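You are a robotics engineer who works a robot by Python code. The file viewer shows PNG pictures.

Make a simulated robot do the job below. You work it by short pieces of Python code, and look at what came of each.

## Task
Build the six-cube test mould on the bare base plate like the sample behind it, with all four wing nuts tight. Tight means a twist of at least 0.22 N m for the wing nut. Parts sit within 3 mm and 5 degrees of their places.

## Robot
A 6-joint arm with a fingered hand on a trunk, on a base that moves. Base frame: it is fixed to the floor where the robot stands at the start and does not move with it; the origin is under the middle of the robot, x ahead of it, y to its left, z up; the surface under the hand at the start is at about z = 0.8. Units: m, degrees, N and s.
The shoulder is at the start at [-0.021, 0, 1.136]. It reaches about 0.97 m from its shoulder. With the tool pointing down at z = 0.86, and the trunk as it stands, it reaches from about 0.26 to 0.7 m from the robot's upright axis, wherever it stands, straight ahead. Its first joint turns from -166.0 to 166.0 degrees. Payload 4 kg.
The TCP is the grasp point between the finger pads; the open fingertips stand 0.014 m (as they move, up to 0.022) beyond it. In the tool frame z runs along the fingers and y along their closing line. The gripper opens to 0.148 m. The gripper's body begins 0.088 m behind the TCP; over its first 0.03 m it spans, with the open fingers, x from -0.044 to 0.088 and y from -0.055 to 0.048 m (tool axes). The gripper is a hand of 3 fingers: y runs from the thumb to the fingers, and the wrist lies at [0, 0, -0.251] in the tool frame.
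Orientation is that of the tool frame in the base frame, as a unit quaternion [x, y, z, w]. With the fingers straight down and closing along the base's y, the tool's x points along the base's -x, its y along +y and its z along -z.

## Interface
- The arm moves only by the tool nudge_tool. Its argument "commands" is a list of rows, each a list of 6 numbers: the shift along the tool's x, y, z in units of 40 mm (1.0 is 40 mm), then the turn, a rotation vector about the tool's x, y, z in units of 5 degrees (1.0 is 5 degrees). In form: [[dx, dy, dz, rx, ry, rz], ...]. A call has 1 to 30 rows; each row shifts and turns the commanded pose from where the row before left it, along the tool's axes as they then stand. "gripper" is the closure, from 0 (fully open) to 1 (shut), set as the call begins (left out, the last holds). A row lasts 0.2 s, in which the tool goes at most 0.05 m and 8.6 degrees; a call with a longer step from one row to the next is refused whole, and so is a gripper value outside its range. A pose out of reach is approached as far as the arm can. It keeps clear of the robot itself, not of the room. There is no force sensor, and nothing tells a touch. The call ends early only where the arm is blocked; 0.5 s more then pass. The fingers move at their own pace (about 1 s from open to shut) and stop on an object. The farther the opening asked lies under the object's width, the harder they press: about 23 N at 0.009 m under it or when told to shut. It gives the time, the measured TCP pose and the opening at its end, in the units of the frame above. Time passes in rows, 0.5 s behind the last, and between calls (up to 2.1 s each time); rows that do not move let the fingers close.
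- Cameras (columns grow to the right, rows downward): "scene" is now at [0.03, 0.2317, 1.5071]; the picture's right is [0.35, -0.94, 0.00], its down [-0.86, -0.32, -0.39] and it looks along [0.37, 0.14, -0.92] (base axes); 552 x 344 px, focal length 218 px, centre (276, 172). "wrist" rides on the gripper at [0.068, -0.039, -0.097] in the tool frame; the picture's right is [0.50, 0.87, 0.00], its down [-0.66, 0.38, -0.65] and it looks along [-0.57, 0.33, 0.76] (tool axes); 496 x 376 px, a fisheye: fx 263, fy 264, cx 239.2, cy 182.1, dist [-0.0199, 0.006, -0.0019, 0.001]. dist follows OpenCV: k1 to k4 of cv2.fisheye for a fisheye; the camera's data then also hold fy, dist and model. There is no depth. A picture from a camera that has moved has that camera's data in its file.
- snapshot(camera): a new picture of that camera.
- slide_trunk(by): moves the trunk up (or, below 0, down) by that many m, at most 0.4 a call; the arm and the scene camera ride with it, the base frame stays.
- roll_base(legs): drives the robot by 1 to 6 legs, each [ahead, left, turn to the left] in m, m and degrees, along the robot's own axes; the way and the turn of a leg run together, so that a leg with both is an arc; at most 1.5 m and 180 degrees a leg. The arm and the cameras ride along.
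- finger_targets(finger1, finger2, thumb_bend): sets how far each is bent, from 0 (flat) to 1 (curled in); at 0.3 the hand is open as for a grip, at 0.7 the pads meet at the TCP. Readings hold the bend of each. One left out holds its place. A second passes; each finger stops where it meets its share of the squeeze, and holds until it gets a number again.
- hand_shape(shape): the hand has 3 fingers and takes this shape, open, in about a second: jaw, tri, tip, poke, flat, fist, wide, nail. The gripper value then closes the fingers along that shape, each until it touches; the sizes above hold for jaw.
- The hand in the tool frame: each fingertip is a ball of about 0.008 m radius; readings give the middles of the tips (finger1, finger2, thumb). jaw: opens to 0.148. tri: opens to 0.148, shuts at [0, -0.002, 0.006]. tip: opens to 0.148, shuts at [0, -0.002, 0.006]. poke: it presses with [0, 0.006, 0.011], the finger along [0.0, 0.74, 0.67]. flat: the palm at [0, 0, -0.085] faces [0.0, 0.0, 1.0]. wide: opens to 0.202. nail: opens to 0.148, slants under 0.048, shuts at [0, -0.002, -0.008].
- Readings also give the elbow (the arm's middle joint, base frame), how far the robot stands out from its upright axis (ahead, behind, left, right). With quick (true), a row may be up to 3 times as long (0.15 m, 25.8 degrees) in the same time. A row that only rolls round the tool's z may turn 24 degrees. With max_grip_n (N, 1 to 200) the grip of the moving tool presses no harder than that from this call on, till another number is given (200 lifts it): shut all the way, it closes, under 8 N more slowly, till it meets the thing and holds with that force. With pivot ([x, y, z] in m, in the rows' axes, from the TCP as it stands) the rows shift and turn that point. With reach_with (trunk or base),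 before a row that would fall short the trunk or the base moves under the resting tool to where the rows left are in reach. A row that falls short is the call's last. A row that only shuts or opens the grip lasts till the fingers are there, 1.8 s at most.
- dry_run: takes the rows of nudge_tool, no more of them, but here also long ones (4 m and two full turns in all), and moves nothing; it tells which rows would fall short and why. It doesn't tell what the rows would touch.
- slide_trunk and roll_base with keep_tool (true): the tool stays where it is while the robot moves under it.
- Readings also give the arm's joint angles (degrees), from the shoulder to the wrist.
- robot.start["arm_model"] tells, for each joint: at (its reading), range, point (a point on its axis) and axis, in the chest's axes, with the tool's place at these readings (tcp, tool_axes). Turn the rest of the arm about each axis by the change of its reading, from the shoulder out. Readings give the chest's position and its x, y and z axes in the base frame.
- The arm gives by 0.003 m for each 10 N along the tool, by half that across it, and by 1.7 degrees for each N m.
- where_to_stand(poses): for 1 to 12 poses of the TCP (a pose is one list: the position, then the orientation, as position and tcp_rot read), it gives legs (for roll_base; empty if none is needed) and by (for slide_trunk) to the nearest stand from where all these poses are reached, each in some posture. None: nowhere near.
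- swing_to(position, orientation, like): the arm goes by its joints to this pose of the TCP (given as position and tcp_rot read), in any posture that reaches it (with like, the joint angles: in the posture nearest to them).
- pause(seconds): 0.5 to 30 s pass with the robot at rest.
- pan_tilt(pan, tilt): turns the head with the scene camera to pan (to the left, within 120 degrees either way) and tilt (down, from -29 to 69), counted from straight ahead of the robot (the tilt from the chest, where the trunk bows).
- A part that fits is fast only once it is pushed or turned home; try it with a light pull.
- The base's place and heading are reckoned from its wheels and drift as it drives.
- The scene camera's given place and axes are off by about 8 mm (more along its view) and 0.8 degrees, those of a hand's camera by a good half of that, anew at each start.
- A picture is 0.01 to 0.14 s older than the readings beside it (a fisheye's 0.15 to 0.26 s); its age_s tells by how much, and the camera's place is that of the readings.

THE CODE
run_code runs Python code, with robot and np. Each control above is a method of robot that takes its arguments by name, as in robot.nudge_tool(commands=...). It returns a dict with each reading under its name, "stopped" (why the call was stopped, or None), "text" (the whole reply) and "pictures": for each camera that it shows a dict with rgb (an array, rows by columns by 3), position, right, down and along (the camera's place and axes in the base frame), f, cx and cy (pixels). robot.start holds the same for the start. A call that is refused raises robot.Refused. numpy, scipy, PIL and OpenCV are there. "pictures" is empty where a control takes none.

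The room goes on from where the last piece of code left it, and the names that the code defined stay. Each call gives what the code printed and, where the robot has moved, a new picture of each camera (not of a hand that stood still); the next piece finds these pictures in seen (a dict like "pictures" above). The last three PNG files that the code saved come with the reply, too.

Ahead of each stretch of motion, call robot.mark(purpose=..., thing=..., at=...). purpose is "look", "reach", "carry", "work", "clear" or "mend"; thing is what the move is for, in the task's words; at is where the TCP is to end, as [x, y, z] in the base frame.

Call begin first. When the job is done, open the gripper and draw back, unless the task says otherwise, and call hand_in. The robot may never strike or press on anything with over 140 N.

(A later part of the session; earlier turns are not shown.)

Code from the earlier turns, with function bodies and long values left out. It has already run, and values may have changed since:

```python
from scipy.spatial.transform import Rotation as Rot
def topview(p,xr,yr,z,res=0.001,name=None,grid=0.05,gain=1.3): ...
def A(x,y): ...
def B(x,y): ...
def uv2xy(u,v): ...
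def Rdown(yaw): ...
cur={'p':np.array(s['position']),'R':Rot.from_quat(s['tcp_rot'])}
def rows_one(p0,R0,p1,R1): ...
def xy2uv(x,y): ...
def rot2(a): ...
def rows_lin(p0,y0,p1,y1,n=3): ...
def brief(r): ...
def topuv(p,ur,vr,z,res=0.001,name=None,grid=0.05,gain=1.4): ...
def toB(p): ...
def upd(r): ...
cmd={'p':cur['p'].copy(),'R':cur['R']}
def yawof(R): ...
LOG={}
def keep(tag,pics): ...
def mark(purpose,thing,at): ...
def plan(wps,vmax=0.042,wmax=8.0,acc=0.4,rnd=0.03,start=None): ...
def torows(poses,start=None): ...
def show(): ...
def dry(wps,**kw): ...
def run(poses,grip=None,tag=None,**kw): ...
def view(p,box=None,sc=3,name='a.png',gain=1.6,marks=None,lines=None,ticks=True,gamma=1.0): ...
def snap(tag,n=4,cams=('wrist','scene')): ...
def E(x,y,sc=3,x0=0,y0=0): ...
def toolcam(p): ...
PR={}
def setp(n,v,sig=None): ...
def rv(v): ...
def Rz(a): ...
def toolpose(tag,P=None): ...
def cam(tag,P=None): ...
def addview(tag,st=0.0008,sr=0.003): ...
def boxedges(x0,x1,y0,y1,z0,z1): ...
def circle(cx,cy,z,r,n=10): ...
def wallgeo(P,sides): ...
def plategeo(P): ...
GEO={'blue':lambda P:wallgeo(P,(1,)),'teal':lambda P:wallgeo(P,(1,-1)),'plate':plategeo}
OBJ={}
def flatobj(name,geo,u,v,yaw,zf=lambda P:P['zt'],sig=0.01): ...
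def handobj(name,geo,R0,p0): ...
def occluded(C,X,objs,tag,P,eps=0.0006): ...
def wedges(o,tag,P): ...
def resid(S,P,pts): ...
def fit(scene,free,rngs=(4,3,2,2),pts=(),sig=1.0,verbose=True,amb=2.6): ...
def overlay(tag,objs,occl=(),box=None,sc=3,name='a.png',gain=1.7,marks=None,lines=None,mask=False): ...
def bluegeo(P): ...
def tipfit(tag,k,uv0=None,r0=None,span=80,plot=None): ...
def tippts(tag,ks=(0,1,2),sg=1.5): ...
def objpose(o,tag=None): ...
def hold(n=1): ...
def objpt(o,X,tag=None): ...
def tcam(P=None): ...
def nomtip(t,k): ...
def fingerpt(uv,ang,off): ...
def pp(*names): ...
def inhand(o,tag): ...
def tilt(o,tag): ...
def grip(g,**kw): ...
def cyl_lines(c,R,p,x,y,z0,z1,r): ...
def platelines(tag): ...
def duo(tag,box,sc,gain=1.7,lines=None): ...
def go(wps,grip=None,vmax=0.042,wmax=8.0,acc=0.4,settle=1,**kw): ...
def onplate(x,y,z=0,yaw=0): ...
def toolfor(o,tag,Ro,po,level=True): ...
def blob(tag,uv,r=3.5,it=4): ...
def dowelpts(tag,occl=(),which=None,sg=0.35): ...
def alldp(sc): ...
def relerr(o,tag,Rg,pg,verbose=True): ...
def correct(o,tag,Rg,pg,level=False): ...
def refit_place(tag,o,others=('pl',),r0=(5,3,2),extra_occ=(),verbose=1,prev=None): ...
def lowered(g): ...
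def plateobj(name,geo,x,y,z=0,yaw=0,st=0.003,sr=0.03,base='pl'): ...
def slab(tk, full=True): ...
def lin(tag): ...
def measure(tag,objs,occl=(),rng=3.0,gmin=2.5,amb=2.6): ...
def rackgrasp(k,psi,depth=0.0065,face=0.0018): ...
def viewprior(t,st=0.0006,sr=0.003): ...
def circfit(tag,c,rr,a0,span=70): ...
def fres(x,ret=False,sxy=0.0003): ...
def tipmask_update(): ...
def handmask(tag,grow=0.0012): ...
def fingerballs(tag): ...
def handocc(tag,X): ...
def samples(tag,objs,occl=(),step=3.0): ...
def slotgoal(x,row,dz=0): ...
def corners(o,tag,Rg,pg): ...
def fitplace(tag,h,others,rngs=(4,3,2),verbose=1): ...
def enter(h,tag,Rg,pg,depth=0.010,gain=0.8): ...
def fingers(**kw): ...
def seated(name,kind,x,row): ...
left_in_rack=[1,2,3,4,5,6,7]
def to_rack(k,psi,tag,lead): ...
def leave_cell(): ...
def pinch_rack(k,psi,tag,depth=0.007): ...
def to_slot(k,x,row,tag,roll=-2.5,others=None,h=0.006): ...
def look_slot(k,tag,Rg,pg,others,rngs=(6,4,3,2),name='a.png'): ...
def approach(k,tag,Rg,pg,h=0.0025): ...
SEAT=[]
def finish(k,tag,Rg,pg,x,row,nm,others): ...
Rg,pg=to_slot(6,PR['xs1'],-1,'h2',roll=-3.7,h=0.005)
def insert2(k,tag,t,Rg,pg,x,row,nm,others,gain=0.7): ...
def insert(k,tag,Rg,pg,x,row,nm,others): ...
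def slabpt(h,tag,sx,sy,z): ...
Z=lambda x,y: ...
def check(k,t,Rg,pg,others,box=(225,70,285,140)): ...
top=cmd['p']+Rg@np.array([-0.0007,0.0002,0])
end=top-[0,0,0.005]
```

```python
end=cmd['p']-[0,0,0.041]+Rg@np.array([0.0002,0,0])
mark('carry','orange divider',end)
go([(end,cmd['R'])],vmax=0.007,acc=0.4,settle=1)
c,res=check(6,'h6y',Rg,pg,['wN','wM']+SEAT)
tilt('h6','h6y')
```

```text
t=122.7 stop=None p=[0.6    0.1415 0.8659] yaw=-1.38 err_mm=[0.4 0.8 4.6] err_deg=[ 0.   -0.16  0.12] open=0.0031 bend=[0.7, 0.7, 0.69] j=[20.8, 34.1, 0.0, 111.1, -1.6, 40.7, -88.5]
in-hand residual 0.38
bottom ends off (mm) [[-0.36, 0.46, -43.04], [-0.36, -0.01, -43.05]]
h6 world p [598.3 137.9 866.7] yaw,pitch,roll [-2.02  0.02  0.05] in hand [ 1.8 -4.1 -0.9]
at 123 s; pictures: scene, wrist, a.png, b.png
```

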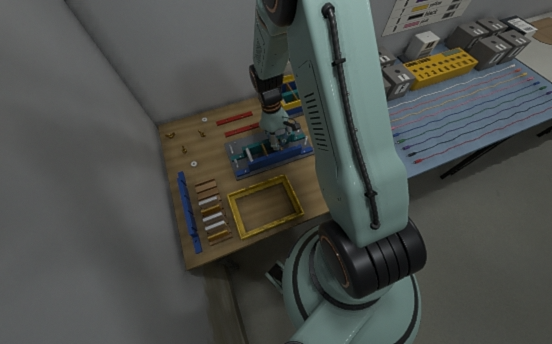

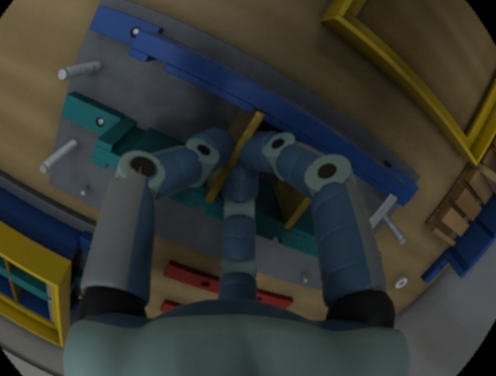

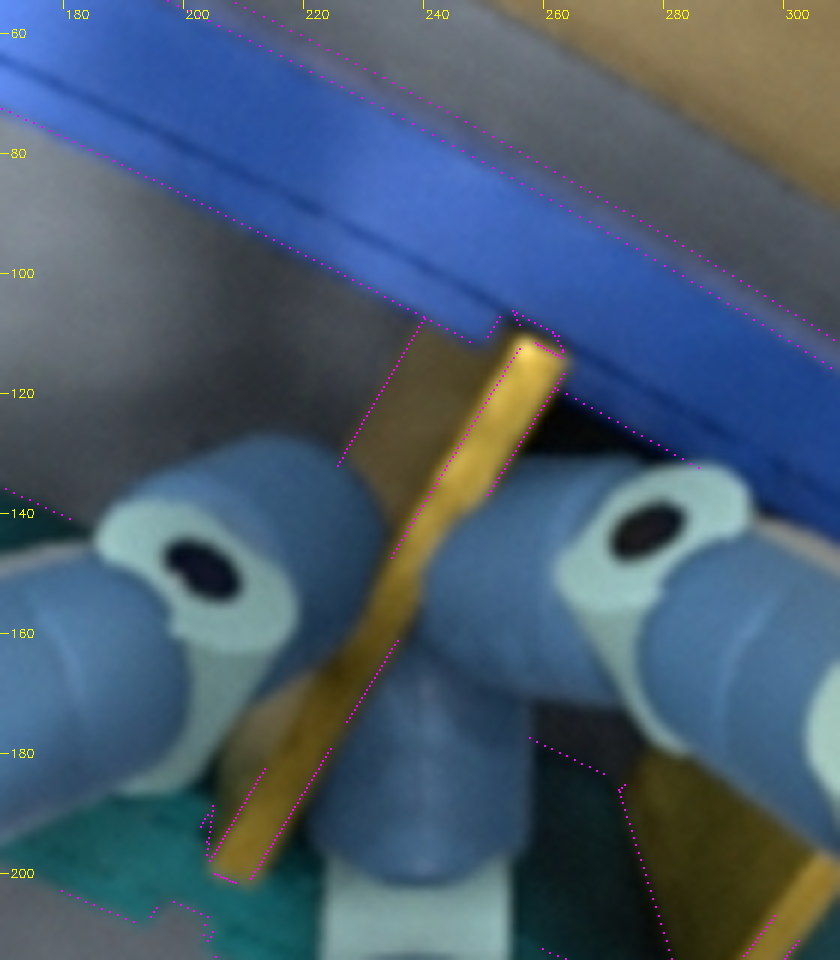

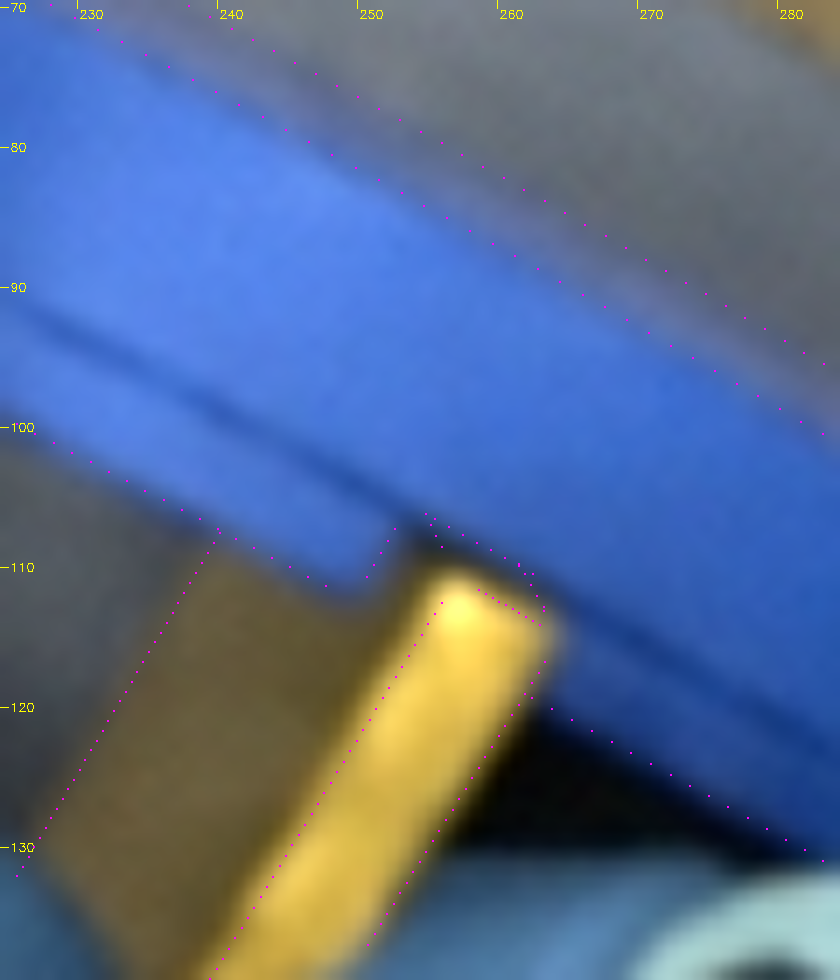

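```python
def fingerspheres(tips):
    out=[]
    for k,tip in enumerate(tips):
        tip=np.array(tip); a=np.radians([30,150,-90][k]); e=np.array([np.cos(a),np.sin(a),0]); rt=tip@e; lat=tip-rt*e; lat[2]=0
        xs=[0.006,0.04,0.082]
        K=e*np.interp(rt,xs,[0.039,0.062,0.066])+[0,0,np.interp(rt,xs,[-0.0415,-0.0478,-0.0504])]+lat*0.45
        D=e*np.interp(rt,xs,[0.0225,0.054,0.078] if k<2 else [0.018,0.050,0.078])+[0,0,np.interp(rt,xs,[-0.010,-0.0134,-0.0176] if k<2 else [-0.014,-0.017,-0.0176])]+lat*0.8
        B0=e*0.038+[0,0,-0.087]
        for A_,B_,r0,r1 in((B0,K,0.009,0.0105),(K,D,0.0108,0.0108),(D,tip,0.011,0.0085)):
            for a in np.linspace(0,1,8): out.append((k,A_+(B_-A_)*a,r0+(r1-r0)*a))
    return out
def clearance(R,p,tips,objs,tag=None):
    res={}
    for o in objs:
        Ro,po=objpose(o,tag); b=GEO[OBJ[o][0]](PR)[1]
        for k,X,r in fingerspheres(tips):
            x=Ro.T@(p+R@X-po)
            d=min(np.linalg.norm(np.maximum(np.maximum(bb[0::2]-x,x-bb[1::2]),0)) for bb in b)-r
            res[(o,k)]=min(res.get((o,k),9),d)
    return {k:round(v*1000,1) for k,v in res.items()}
R,p=toolpose('h6y'); print(p,cmd['p'],cur['r']['fingertips'])
print(clearance(R,p,cur['r']['fingertips'],['wN','wM','sN1']))
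print(clearance(R,p-[0,0,0.003],cur['r']['fingertips'],['wN','wM','sN1']))
```

```text
[0.6    0.1419 0.8652] [0.5996 0.1407 0.8613] [[0.0063, 0.004, 0.0048], [-0.0059, 0.0037, 0.0056], [0.0005, -0.0104, 0.0054]]
{('wN', 0): np.float64(7.3), ('wN', 1): np.float64(22.3), ('wN', 2): np.float64(16.0), ('wM', 0): np.float64(22.5), ('wM', 1): np.float64(-1.2), ('wM', 2): np.float64(15.9), ('sN1', 0): np.float64(29.2), ('sN1', 1): np.float64(26.7), ('sN1', 2): np.float64(50.8)}
{('wN', 0): np.float64(5.4), ('wN', 1): np.float64(22.3), ('wN', 2): np.float64(16.0), ('wM', 0): np.float64(22.4), ('wM', 1): np.float64(-3.8), ('wM', 2): np.float64(14.9), ('sN1', 0): np.float64(27.9), ('sN1', 1): np.float64(25.8), ('sN1', 2): np.float64(50.8)}
at 123 s; pictures: none, as the robot has not moved
```

```python
mark('clear','orange divider',cmd['p']+[0,0,0.04])
fingers(thumb_bend=0.62)
t='h6r'; snap(t); addview(t,0.0015,0.004)
seated('sN2','org',PR['xs1'],-1); others=['wN','wM']+SEAT
fit({t:(others,['sN2'])},[t+'_'],rngs=(4,3,2),verbose=0)
fit({t:(['sN2'],others)},['sN2_'],rngs=(4,3,2))
overlay(t,['sN2']+others,name='b.png',box=(140,60,340,230),sc=5,gain=2.5)
```

```text
t=123.7 stop=None p=[0.6001 0.1436 0.865 ] yaw=-1.60 err_mm=[0.5 3.  3.7] err_deg=[-0.01 -0.05 -0.11] open=0.0102 bend=[0.71, 0.7, 0.62] j=[20.8, 34.0, 0.0, 111.3, -1.3, 40.6, -88.5]
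[[0.0058, 0.0033, 0.0046], [-0.0059, 0.0026, 0.0063], [0.0002, -0.0214, 0.0044]]
h6r/sN2 n=128 mad=0.22; 
sN2_tx=0.89(0.54), sN2_rx=0.17(0.34), sN2_ty=0.79(0.34), sN2_ry=-0.31(0.75), sN2_tz=0.08(1.59), sN2_rz=0.20(0.26)
at 124 s; pictures: scene, wrist, b.png
```

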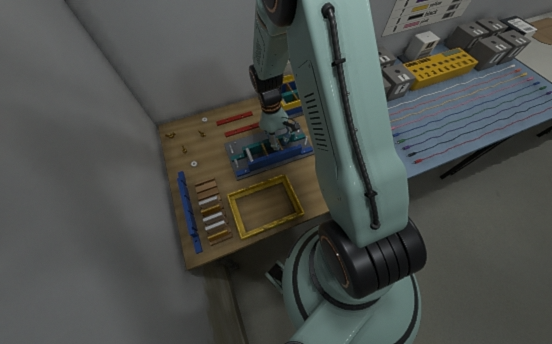

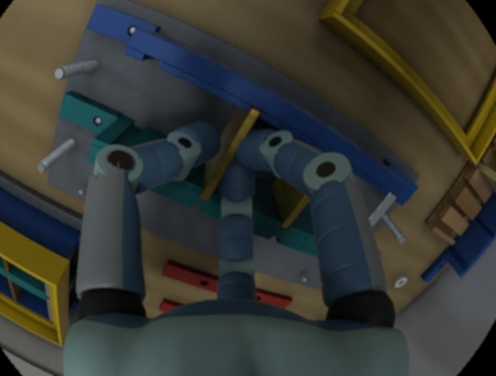

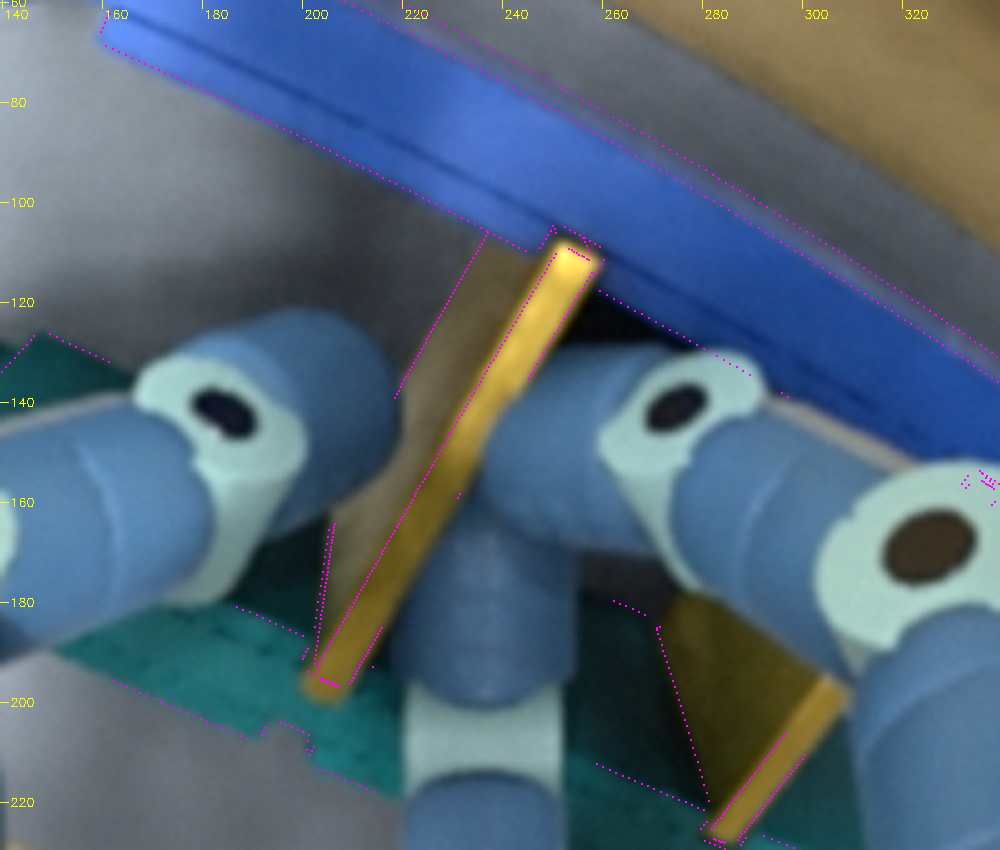

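```python
p0=cmd['p'].copy(); q=p0+np.array([0,0.0055,0])
lead=[(q+[0,0,0.004],cmd['R']),(q+[0,0,0.02],cmd['R']),(q+[0,0,0.045],Rot.from_euler('y',-4,degrees=True)*cmd['R'])]
print(np.degrees((Rdown(0)*cmd['R'].inv()).as_rotvec()))
R_mid=Rot.from_rotvec((Rdown(0)*cmd['R'].inv()).as_rotvec()*0.4)*cmd['R']
lead=[(q+[0,0,0.004],cmd['R']),(q+[0,0,0.02],cmd['R']),(q+[0,0.005,0.05],R_mid)]
mark('clear','orange divider',q+[0,0,0.05])
go(lead,vmax=0.012,wmax=4,acc=0.4,settle=0)
SEAT.append('sN2')
snap('h6z',n=2); addview('h6z',0.004,0.006)
view(LOG['h6z']['wrist'],box=(120,40,380,260),sc=4,gain=2.2)
```

```text
[  3.334  -12.5115   1.866 ]
t=125.5 stop=None p=[0.5999 0.1517 0.9151] yaw=-0.85 err_mm=[0.3 0.6 3.8] err_deg=[0.04 0.19 0.13] open=0.0080 bend=[0.71, 0.71, 0.62] j=[20.5, 25.5, 0.0, 115.7, 0.5, 40.0, -90.6]
at 125 s; pictures: scene, wrist, a.png
```

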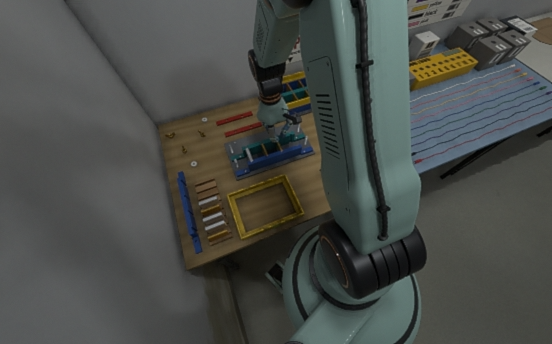

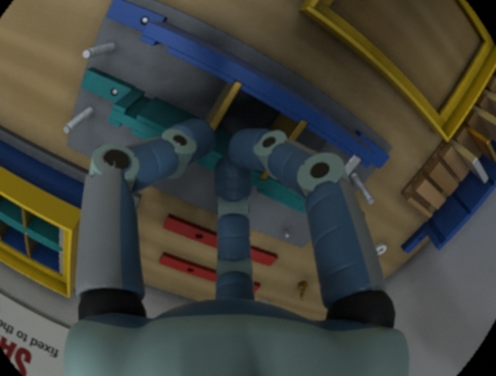

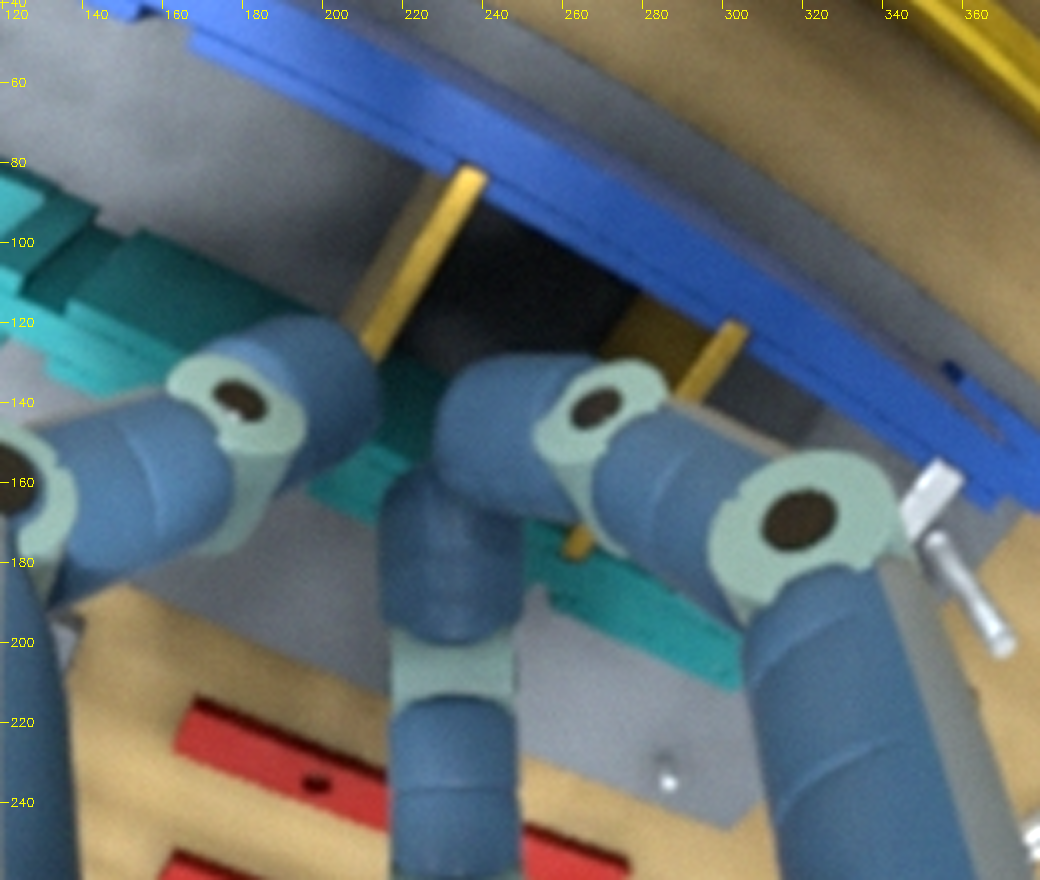

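```python
p0=cmd['p'].copy()
to_rack(5,90,'i1',[(p0+[-0.01,0.035,0.012],Rdown(10))])
```

```text
t=128.7 stop=None p=[0.4883 0.4244 0.884 ] yaw=90.06 err_mm=[-0.9 -0.3  1.9] err_deg=[-0.39  0.12  0.26] open=0.0080 bend=[0.71, 0.71, 0.62] j=[-21.2, 24.6, 0.0, 125.4, -6.8, 23.9, -133.5]
i1/r5 n=53 mad=0.26; 
r5_u=492.46(0.13), r5_v=424.48(0.25)
tool-cmd [-0.8 -0.1  2.3]
at 129 s; pictures: scene, wrist, a.png
```

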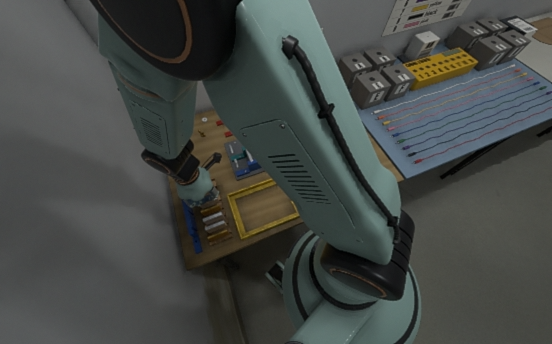

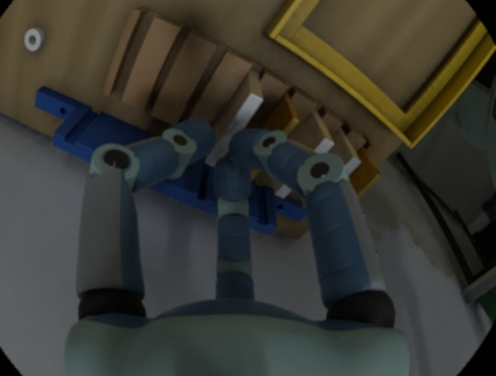

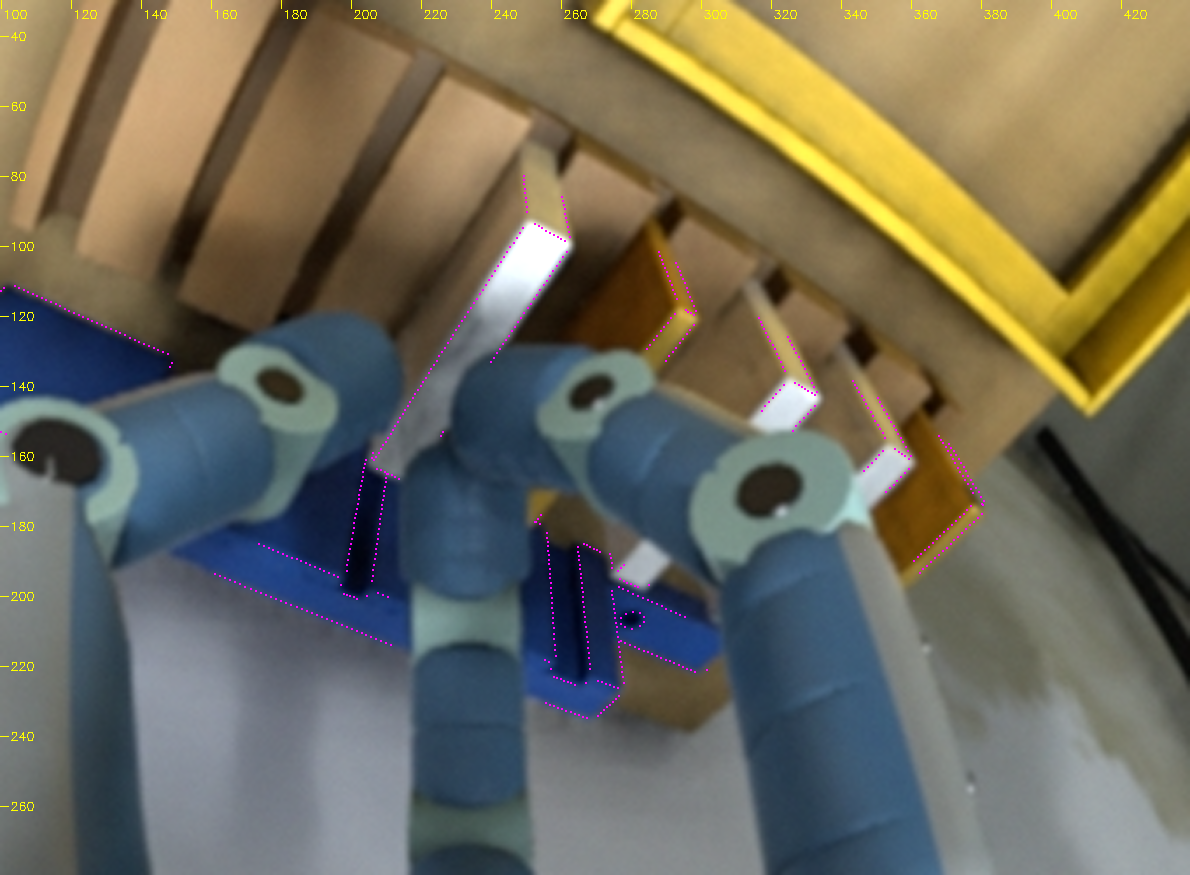

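```python
pinch_rack(5,90,'i1')
snap('i2'); addview('i2',0.002,0.004)
objs=['r%d'%i for i in left_in_rack]+['bL']
fit({'i2':(objs,['r5'])},['i2_'],rngs=(4,3,2),verbose=1)
overlay('i2',objs+['r5'],name='a.png',box=(140,40,400,260),sc=4,gain=2.2)
```

```text
t=130.4 stop=None p=[0.4909 0.4242 0.8547] yaw=89.97 err_mm=[-0.1 -0.4  2.2] err_deg=[-0.31  0.2   0.29] open=0.0282 bend=[0.63, 0.63, 0.62] j=[-20.8, 29.2, 0.0, 124.8, -7.8, 20.0, -132.6]
[[0.0191, 0.0108, 0.0058], [-0.0187, 0.0108, 0.0057], [0.0, -0.0213, 0.0059]]
t=132.6 stop=None p=[0.4906 0.4239 0.8545] yaw=89.97 err_mm=[-0.4 -0.7  2. ] err_deg=[-0.31  0.2   0.29] open=0.0101 bend=[0.71, 0.7, 0.66] j=[-20.8, 29.2, 0.0, 124.8, -7.8, 19.9, -132.6]
[[0.005, 0.0058, 0.0051], [-0.0079, 0.0059, 0.0048], [-0.0006, -0.0145, 0.0059]]
i2/r1 n=37 mad=0.74; i2/r2 n=28 mad=0.09; i2/r3 n=38 mad=0.36; i2/r4 n=34 mad=0.33; i2/bL n=314 mad=0.15;
at 133 s; pictures: scene, wrist, a.png
```

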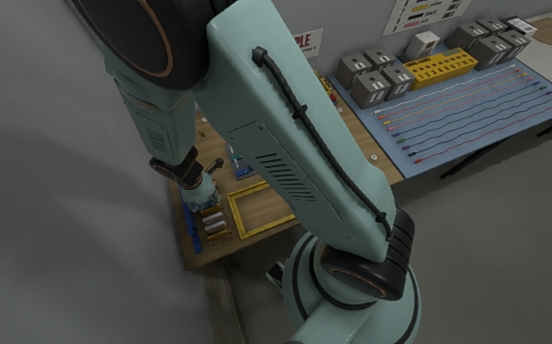

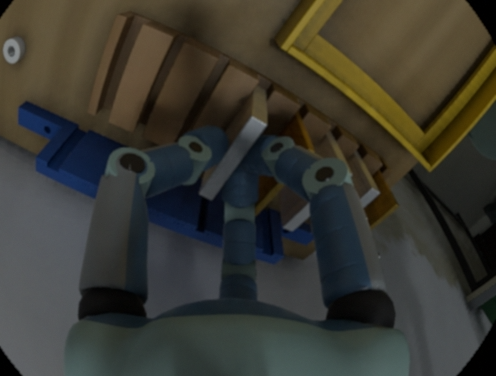

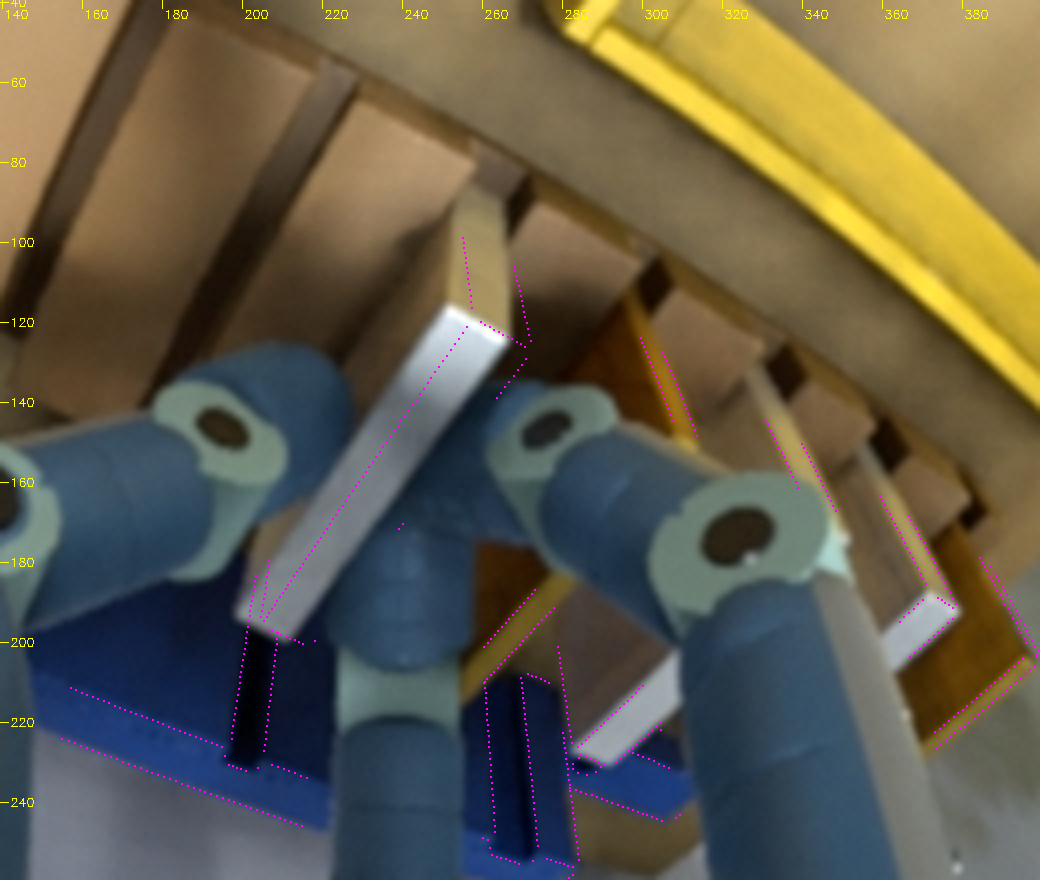

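```python
pp('h8_','h7_')
Rg,pg=to_slot(5,PR['xs2'],-1,'i3',roll=-3.0,h=0.008)
others=['wN','wM']+SEAT
fit({'i3':(others,['h5'])},['i3_'],rngs=(6,4,3,2),verbose=1)
overlay('i3',['h5']+others,name='b.png',box=(120,30,360,230),sc=4.5,gain=2.5)
look_slot(5,'i3',Rg,pg,others)
```

```text
h8_tx=0.38, h8_rx=-2.53, h8_ty=-6.77, h8_ry=-0.18, h8_tz=-1.60, h8_rz=-1.05, h7_tx=-0.94, h7_rx=-3.77, h7_ty=-4.07, h7_ry=1.51, h7_tz=-1.05, h7_rz=-0.45
t=136.3 stop=None p=[0.5986 0.0864 0.9199] yaw=-1.59 err_mm=[ 1.8 -1.   3.5] err_deg=[-0.1   0.05 -0.05] open=0.0098 bend=[0.71, 0.7, 0.66] j=[29.1, 22.1, 0.0, 121.2, 0.7, 30.3, -98.6]
[[0.0047, 0.0041, 0.0056], [-0.0085, 0.0051, 0.0042], [-0.0006, -0.0145, 0.0059]]
i3/wN n=320 mad=0.23; i3/wM n=108 mad=0.59; i3/sN0 n=81 mad=0.24; i3/sN1 n=48 mad=0.21; i3/sN2 n=58 mad=0.12; 
i3/h5 n=176 mad=0.17; 
h5_tx=0.25(0.27), h5_ty=-6.15(0.21), h5_tz=-1.94(0.54), h5_rx=-3.58(0.18), h5_ry=0.58(0.32), h5_rz=0.75(0.28)
off goal (mm) [ 0.13 -0.2  63.24] yaw,pitch,roll [-0.87  0.47  0.28] | in hand [ 0.3 -6.1 -1.9]
bottom ends off (mm) [[-0.26, 0.48, 13.77], [-0.27, -0.38, 13.31]]
at 136 s; pictures: scene, wrist, b.png, a.png
```

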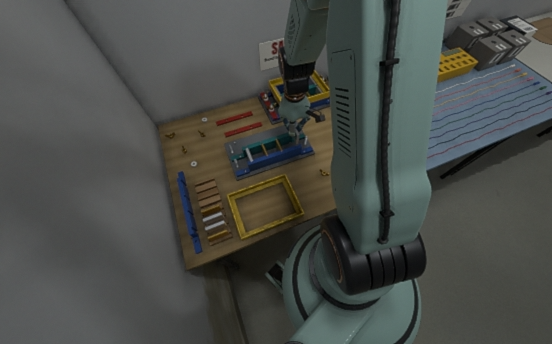

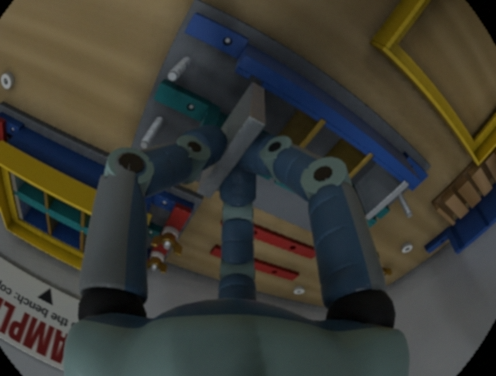

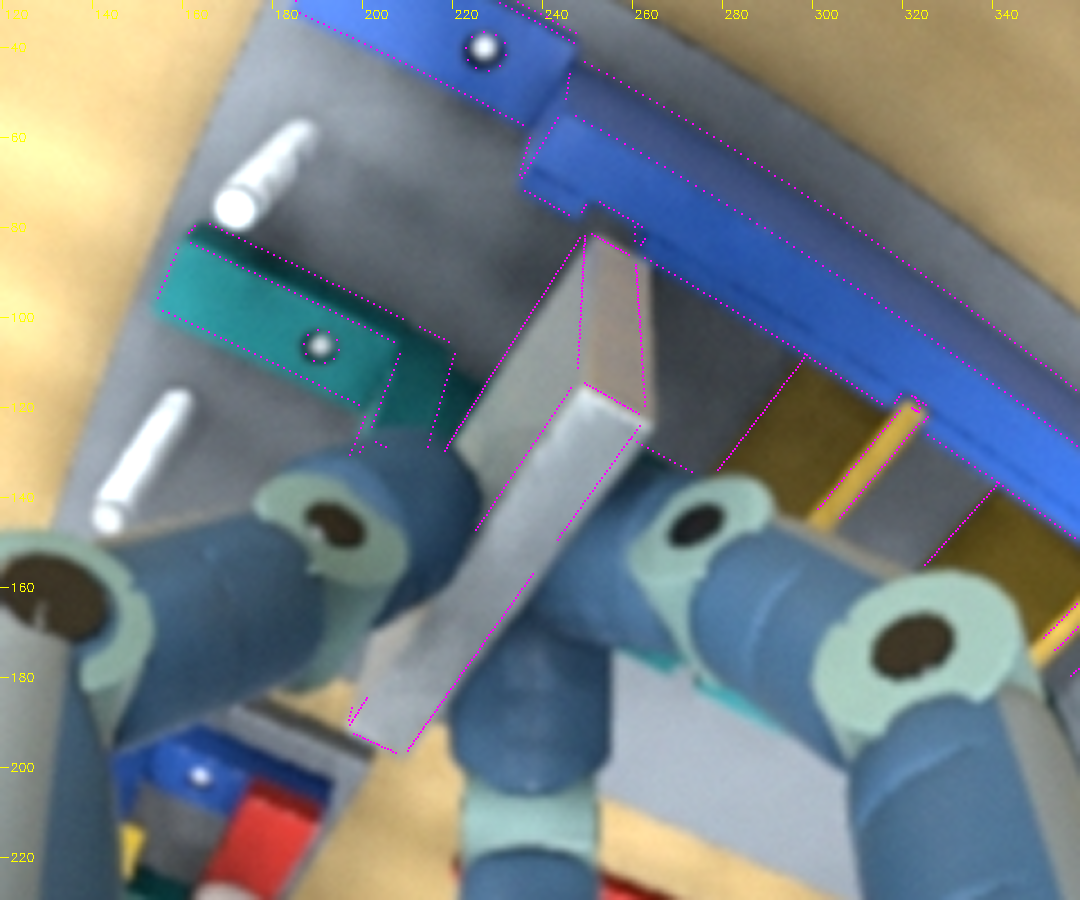

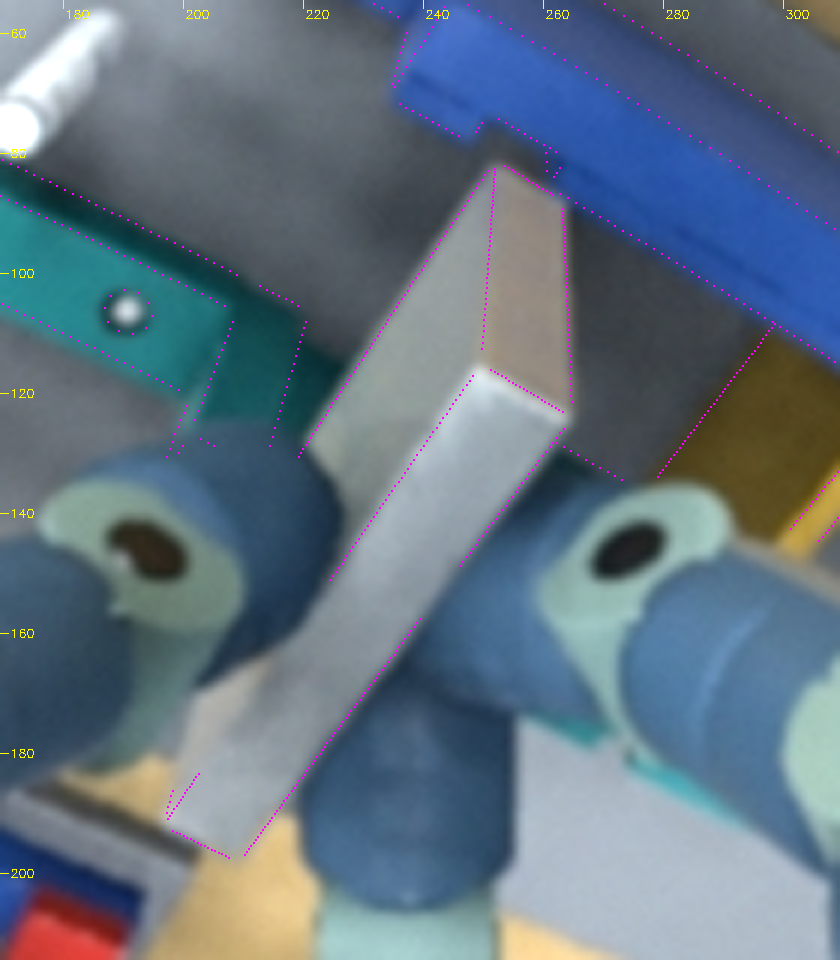

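```python
pp('wM_','wN_')
keepW={n:PR[n] for n in PR if n.startswith(('wM_','wN_'))}
for t in ('h6z',):
    fit({t:(['pl','wN','wM']+SEAT,[])},[t+'_'],rngs=(6,4,3,2),verbose=1)
DP=dowelpts('i3',['h5'],which=[(1,0),(1,-1)])
fit({'i3':(['pl']+others,['h5']),'h6z':(['pl']+others,[])},['i3_','h6z_','wM_ty','wM_tx','wM_rz','wM_rx'],rngs=(3,2,2),verbose=True)
overlay('i3',['pl','h5']+others,name='b.png',box=(130,10,270,160),sc=7,gain=2.5,lines=platelines('i3'))
Rg,pg,span=slotgoal(PR['xs2'],-1); print(span); c=corners('h5','i3',Rg,pg)
```

```text
wN_tx=-0.55, wN_rx=-0.04, wN_ty=0.26, wN_ry=-0.05, wN_tz=0.42, wN_rz=0.07, wM_tx=-0.14, wM_rx=-0.03, wM_ty=0.22, wM_ry=-0.01, wM_tz=-0.00, wM_rz=0.15
h6z/pl n=283 mad=0.52; h6z/wN n=350 mad=0.35; h6z/wM n=183 mad=0.38; h6z/sN0 n=26 mad=0.31; h6z/sN1 n=39 mad=0.37; h6z/sN2 n=97 mad=0.25; 
i3/pl n=269 mad=0.68; i3/wN n=324 mad=0.25; i3/wM n=107 mad=0.44; i3/sN0 n=82 mad=0.23; i3/sN1 n=47 mad=0.22; i3/sN2 n=60 mad=0.18; h6z/pl n=283 mad=0.48; h6z/wN n=349 mad=0.42; h6z/wM n=182 mad=0.32; h6z/sN0 n=26 mad=0.39; h6z/sN1 n=38 mad=0.40; h6z/sN2 n=96 mad=0.23; 
wM_tx=-0.60(0.20), wM_rx=-0.09(0.15), wM_ty=0.26(0.21), wM_rz=-0.22(0.10), h6z_tx=0.46(0.15), h6z_ty=0.16(0.15), h6z_tz=-0.51(0.23), h6z_rx=-0.09(0.09), h6z_ry=-0.37(0.11), h6z_rz=-0.07(0.05), i3_tx=-0.28(0.18), i3_ty=-0.82(0.19), i3_tz=0.88(0.22), i3_rx=-0.01(0.08), i3_ry=0.04(0.12), i3_rz=-0.10(0.06)
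0.05761874874019866
bottom ends off (mm) [[0.17, 0.89, 12.83], [0.15, -0.43, 12.22]]
at 136 s; pictures: b.png
```

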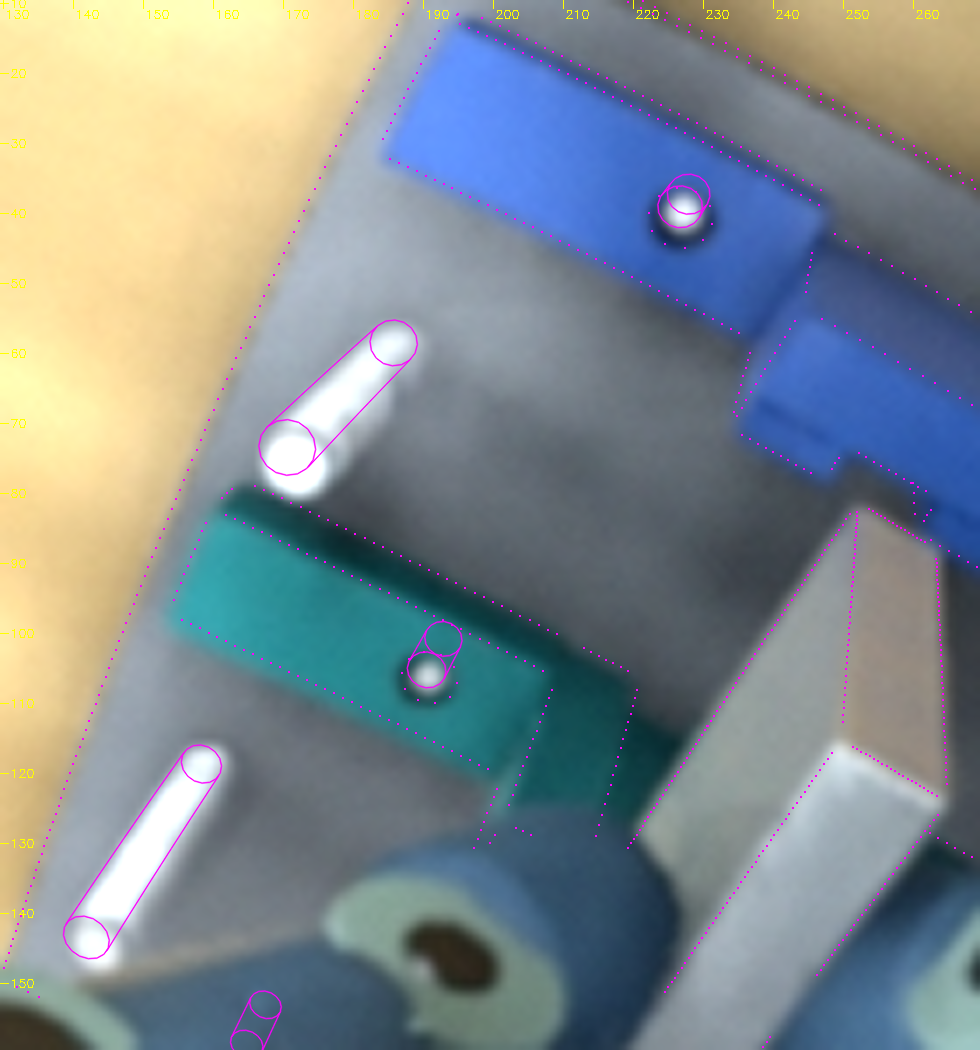

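```python
PR.update(keepW)
fit({'i3':(others,['h5'])},['i3_'],rngs=(3,2),verbose=0)
Rg,pg,span=slotgoal(PR['xs2'],-1); print(span)
fit({'i3':(['h5'],others)},['h5_'],rngs=(2,1.5),verbose=True); c=corners('h5','i3',Rg,pg)
approach(5,'i3',Rg,pg,h=0.0025)
c,res=check(5,'i4',Rg,pg,others)
```

```text
0.05806266864033975
i3/h5 n=176 mad=0.17; 
h5_tx=0.25(0.27), h5_ty=-6.15(0.21), h5_tz=-1.94(0.54), h5_rx=-3.59(0.18), h5_ry=0.58(0.32), h5_rz=0.75(0.28)
bottom ends off (mm) [[-0.26, 0.49, 13.75], [-0.27, -0.37, 13.29]]
t=137.8 stop=None p=[0.5961 0.0874 0.9084] yaw=-1.02 err_mm=[-0.6 -0.3  2.7] err_deg=[ 0.15  0.07 -0.33] open=0.0094 bend=[0.71, 0.7, 0.66] j=[28.8, 23.3, 0.0, 122.0, 0.4, 27.8, -98.7]
in-hand residual 0.3
bottom ends off (mm) [[-1.37, 1.34, 1.83], [-1.37, 1.14, 1.73]]
at 138 s; pictures: scene, wrist, a.png, b.png
```

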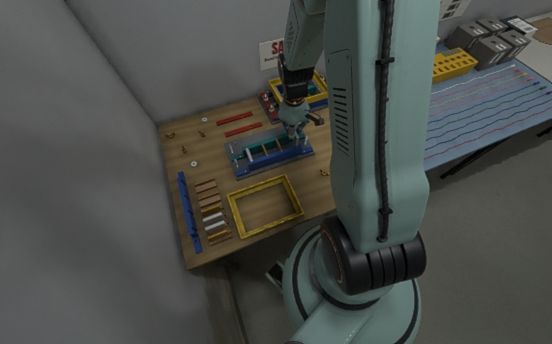

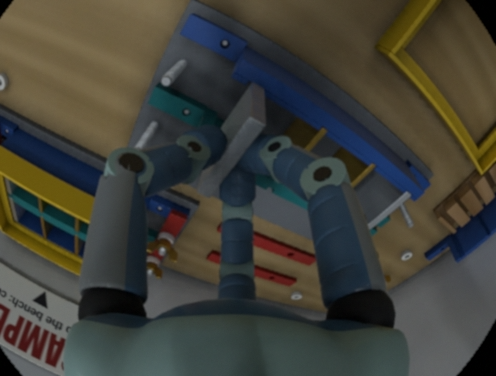

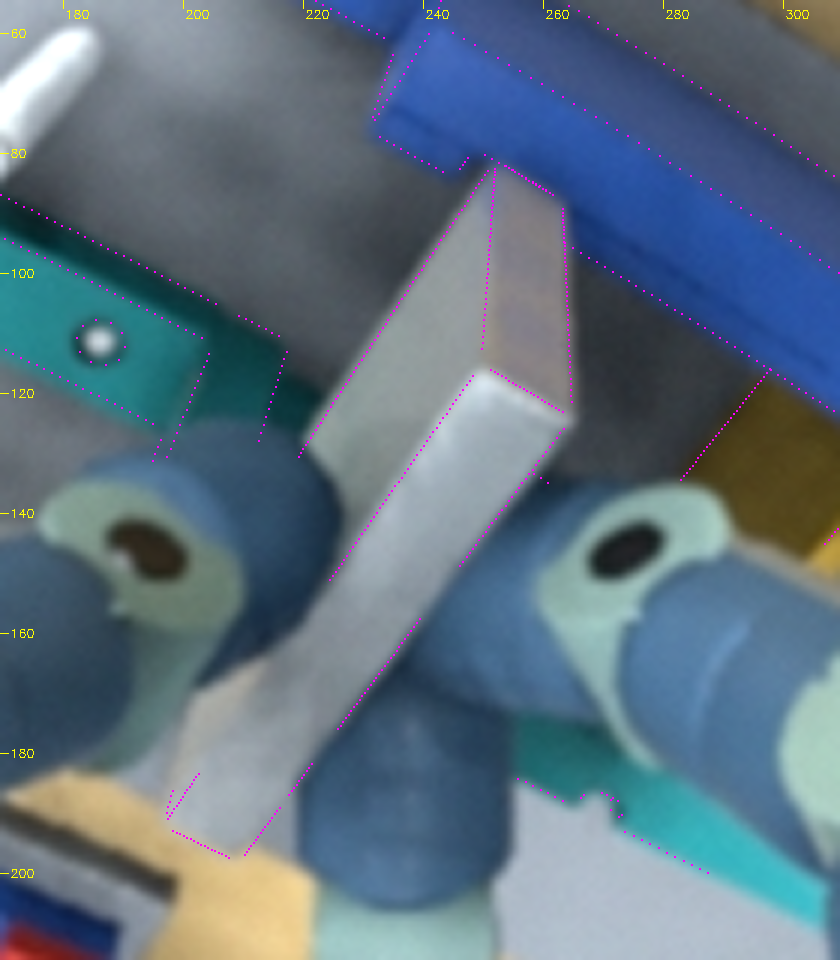

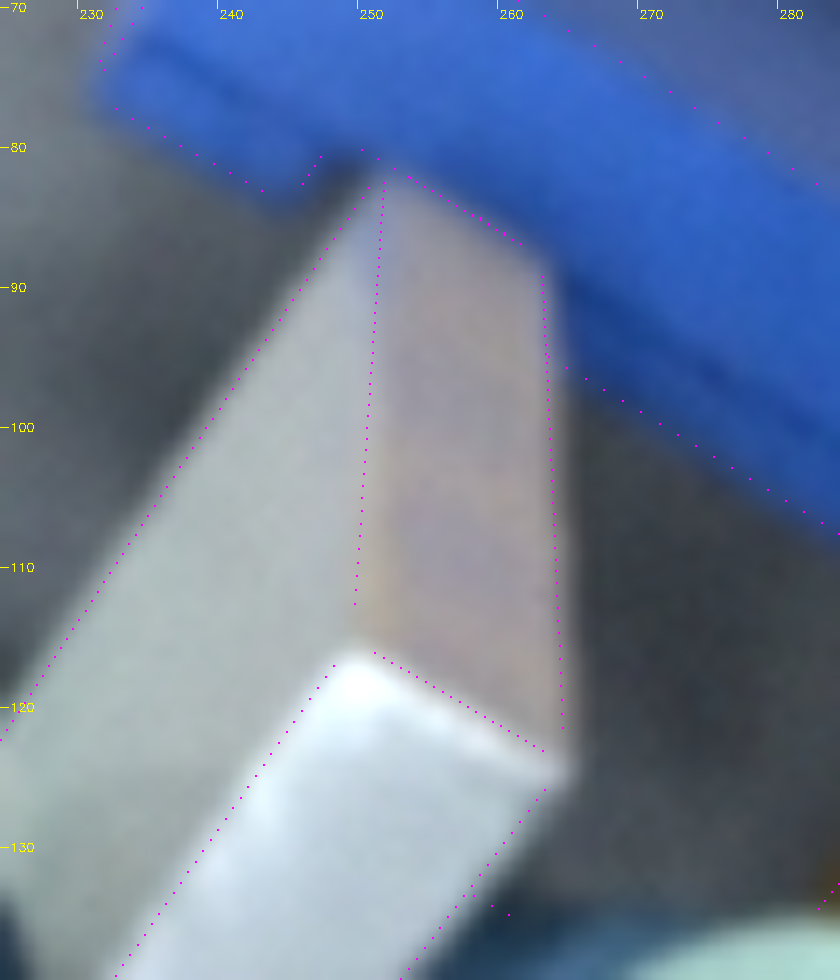

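```python
def dip(c,Rg,depth=0.004,gain=0.95):
    m=c.mean(0); top=cmd['p']-Rg@np.array([m[0]*gain,m[1]*gain,0]); end=top-[0,0,m[2]+depth]
    run([(top,cmd['R'])]*2+plan([(end,cmd['R'])],vmax=0.002,acc=0.6,start=(top,cmd['R']))+[(end,cmd['R'])]*2)
dip(c,Rg)
c,res=check(5,'i5',Rg,pg,others)
```

```text
t=139.5 stop=None p=[0.5988 0.0873 0.9033] yaw=-1.02 err_mm=[0.9 0.9 3.4] err_deg=[ 0.15  0.07 -0.33] open=0.0093 bend=[0.71, 0.7, 0.66] j=[28.9, 24.3, 0.0, 121.6, 0.4, 27.2, -98.8]
in-hand residual 0.49
bottom ends off (mm) [[0.6, -0.04, -3.29], [0.6, -0.27, -3.39]]
at 140 s; pictures: scene, wrist, a.png, b.png
```

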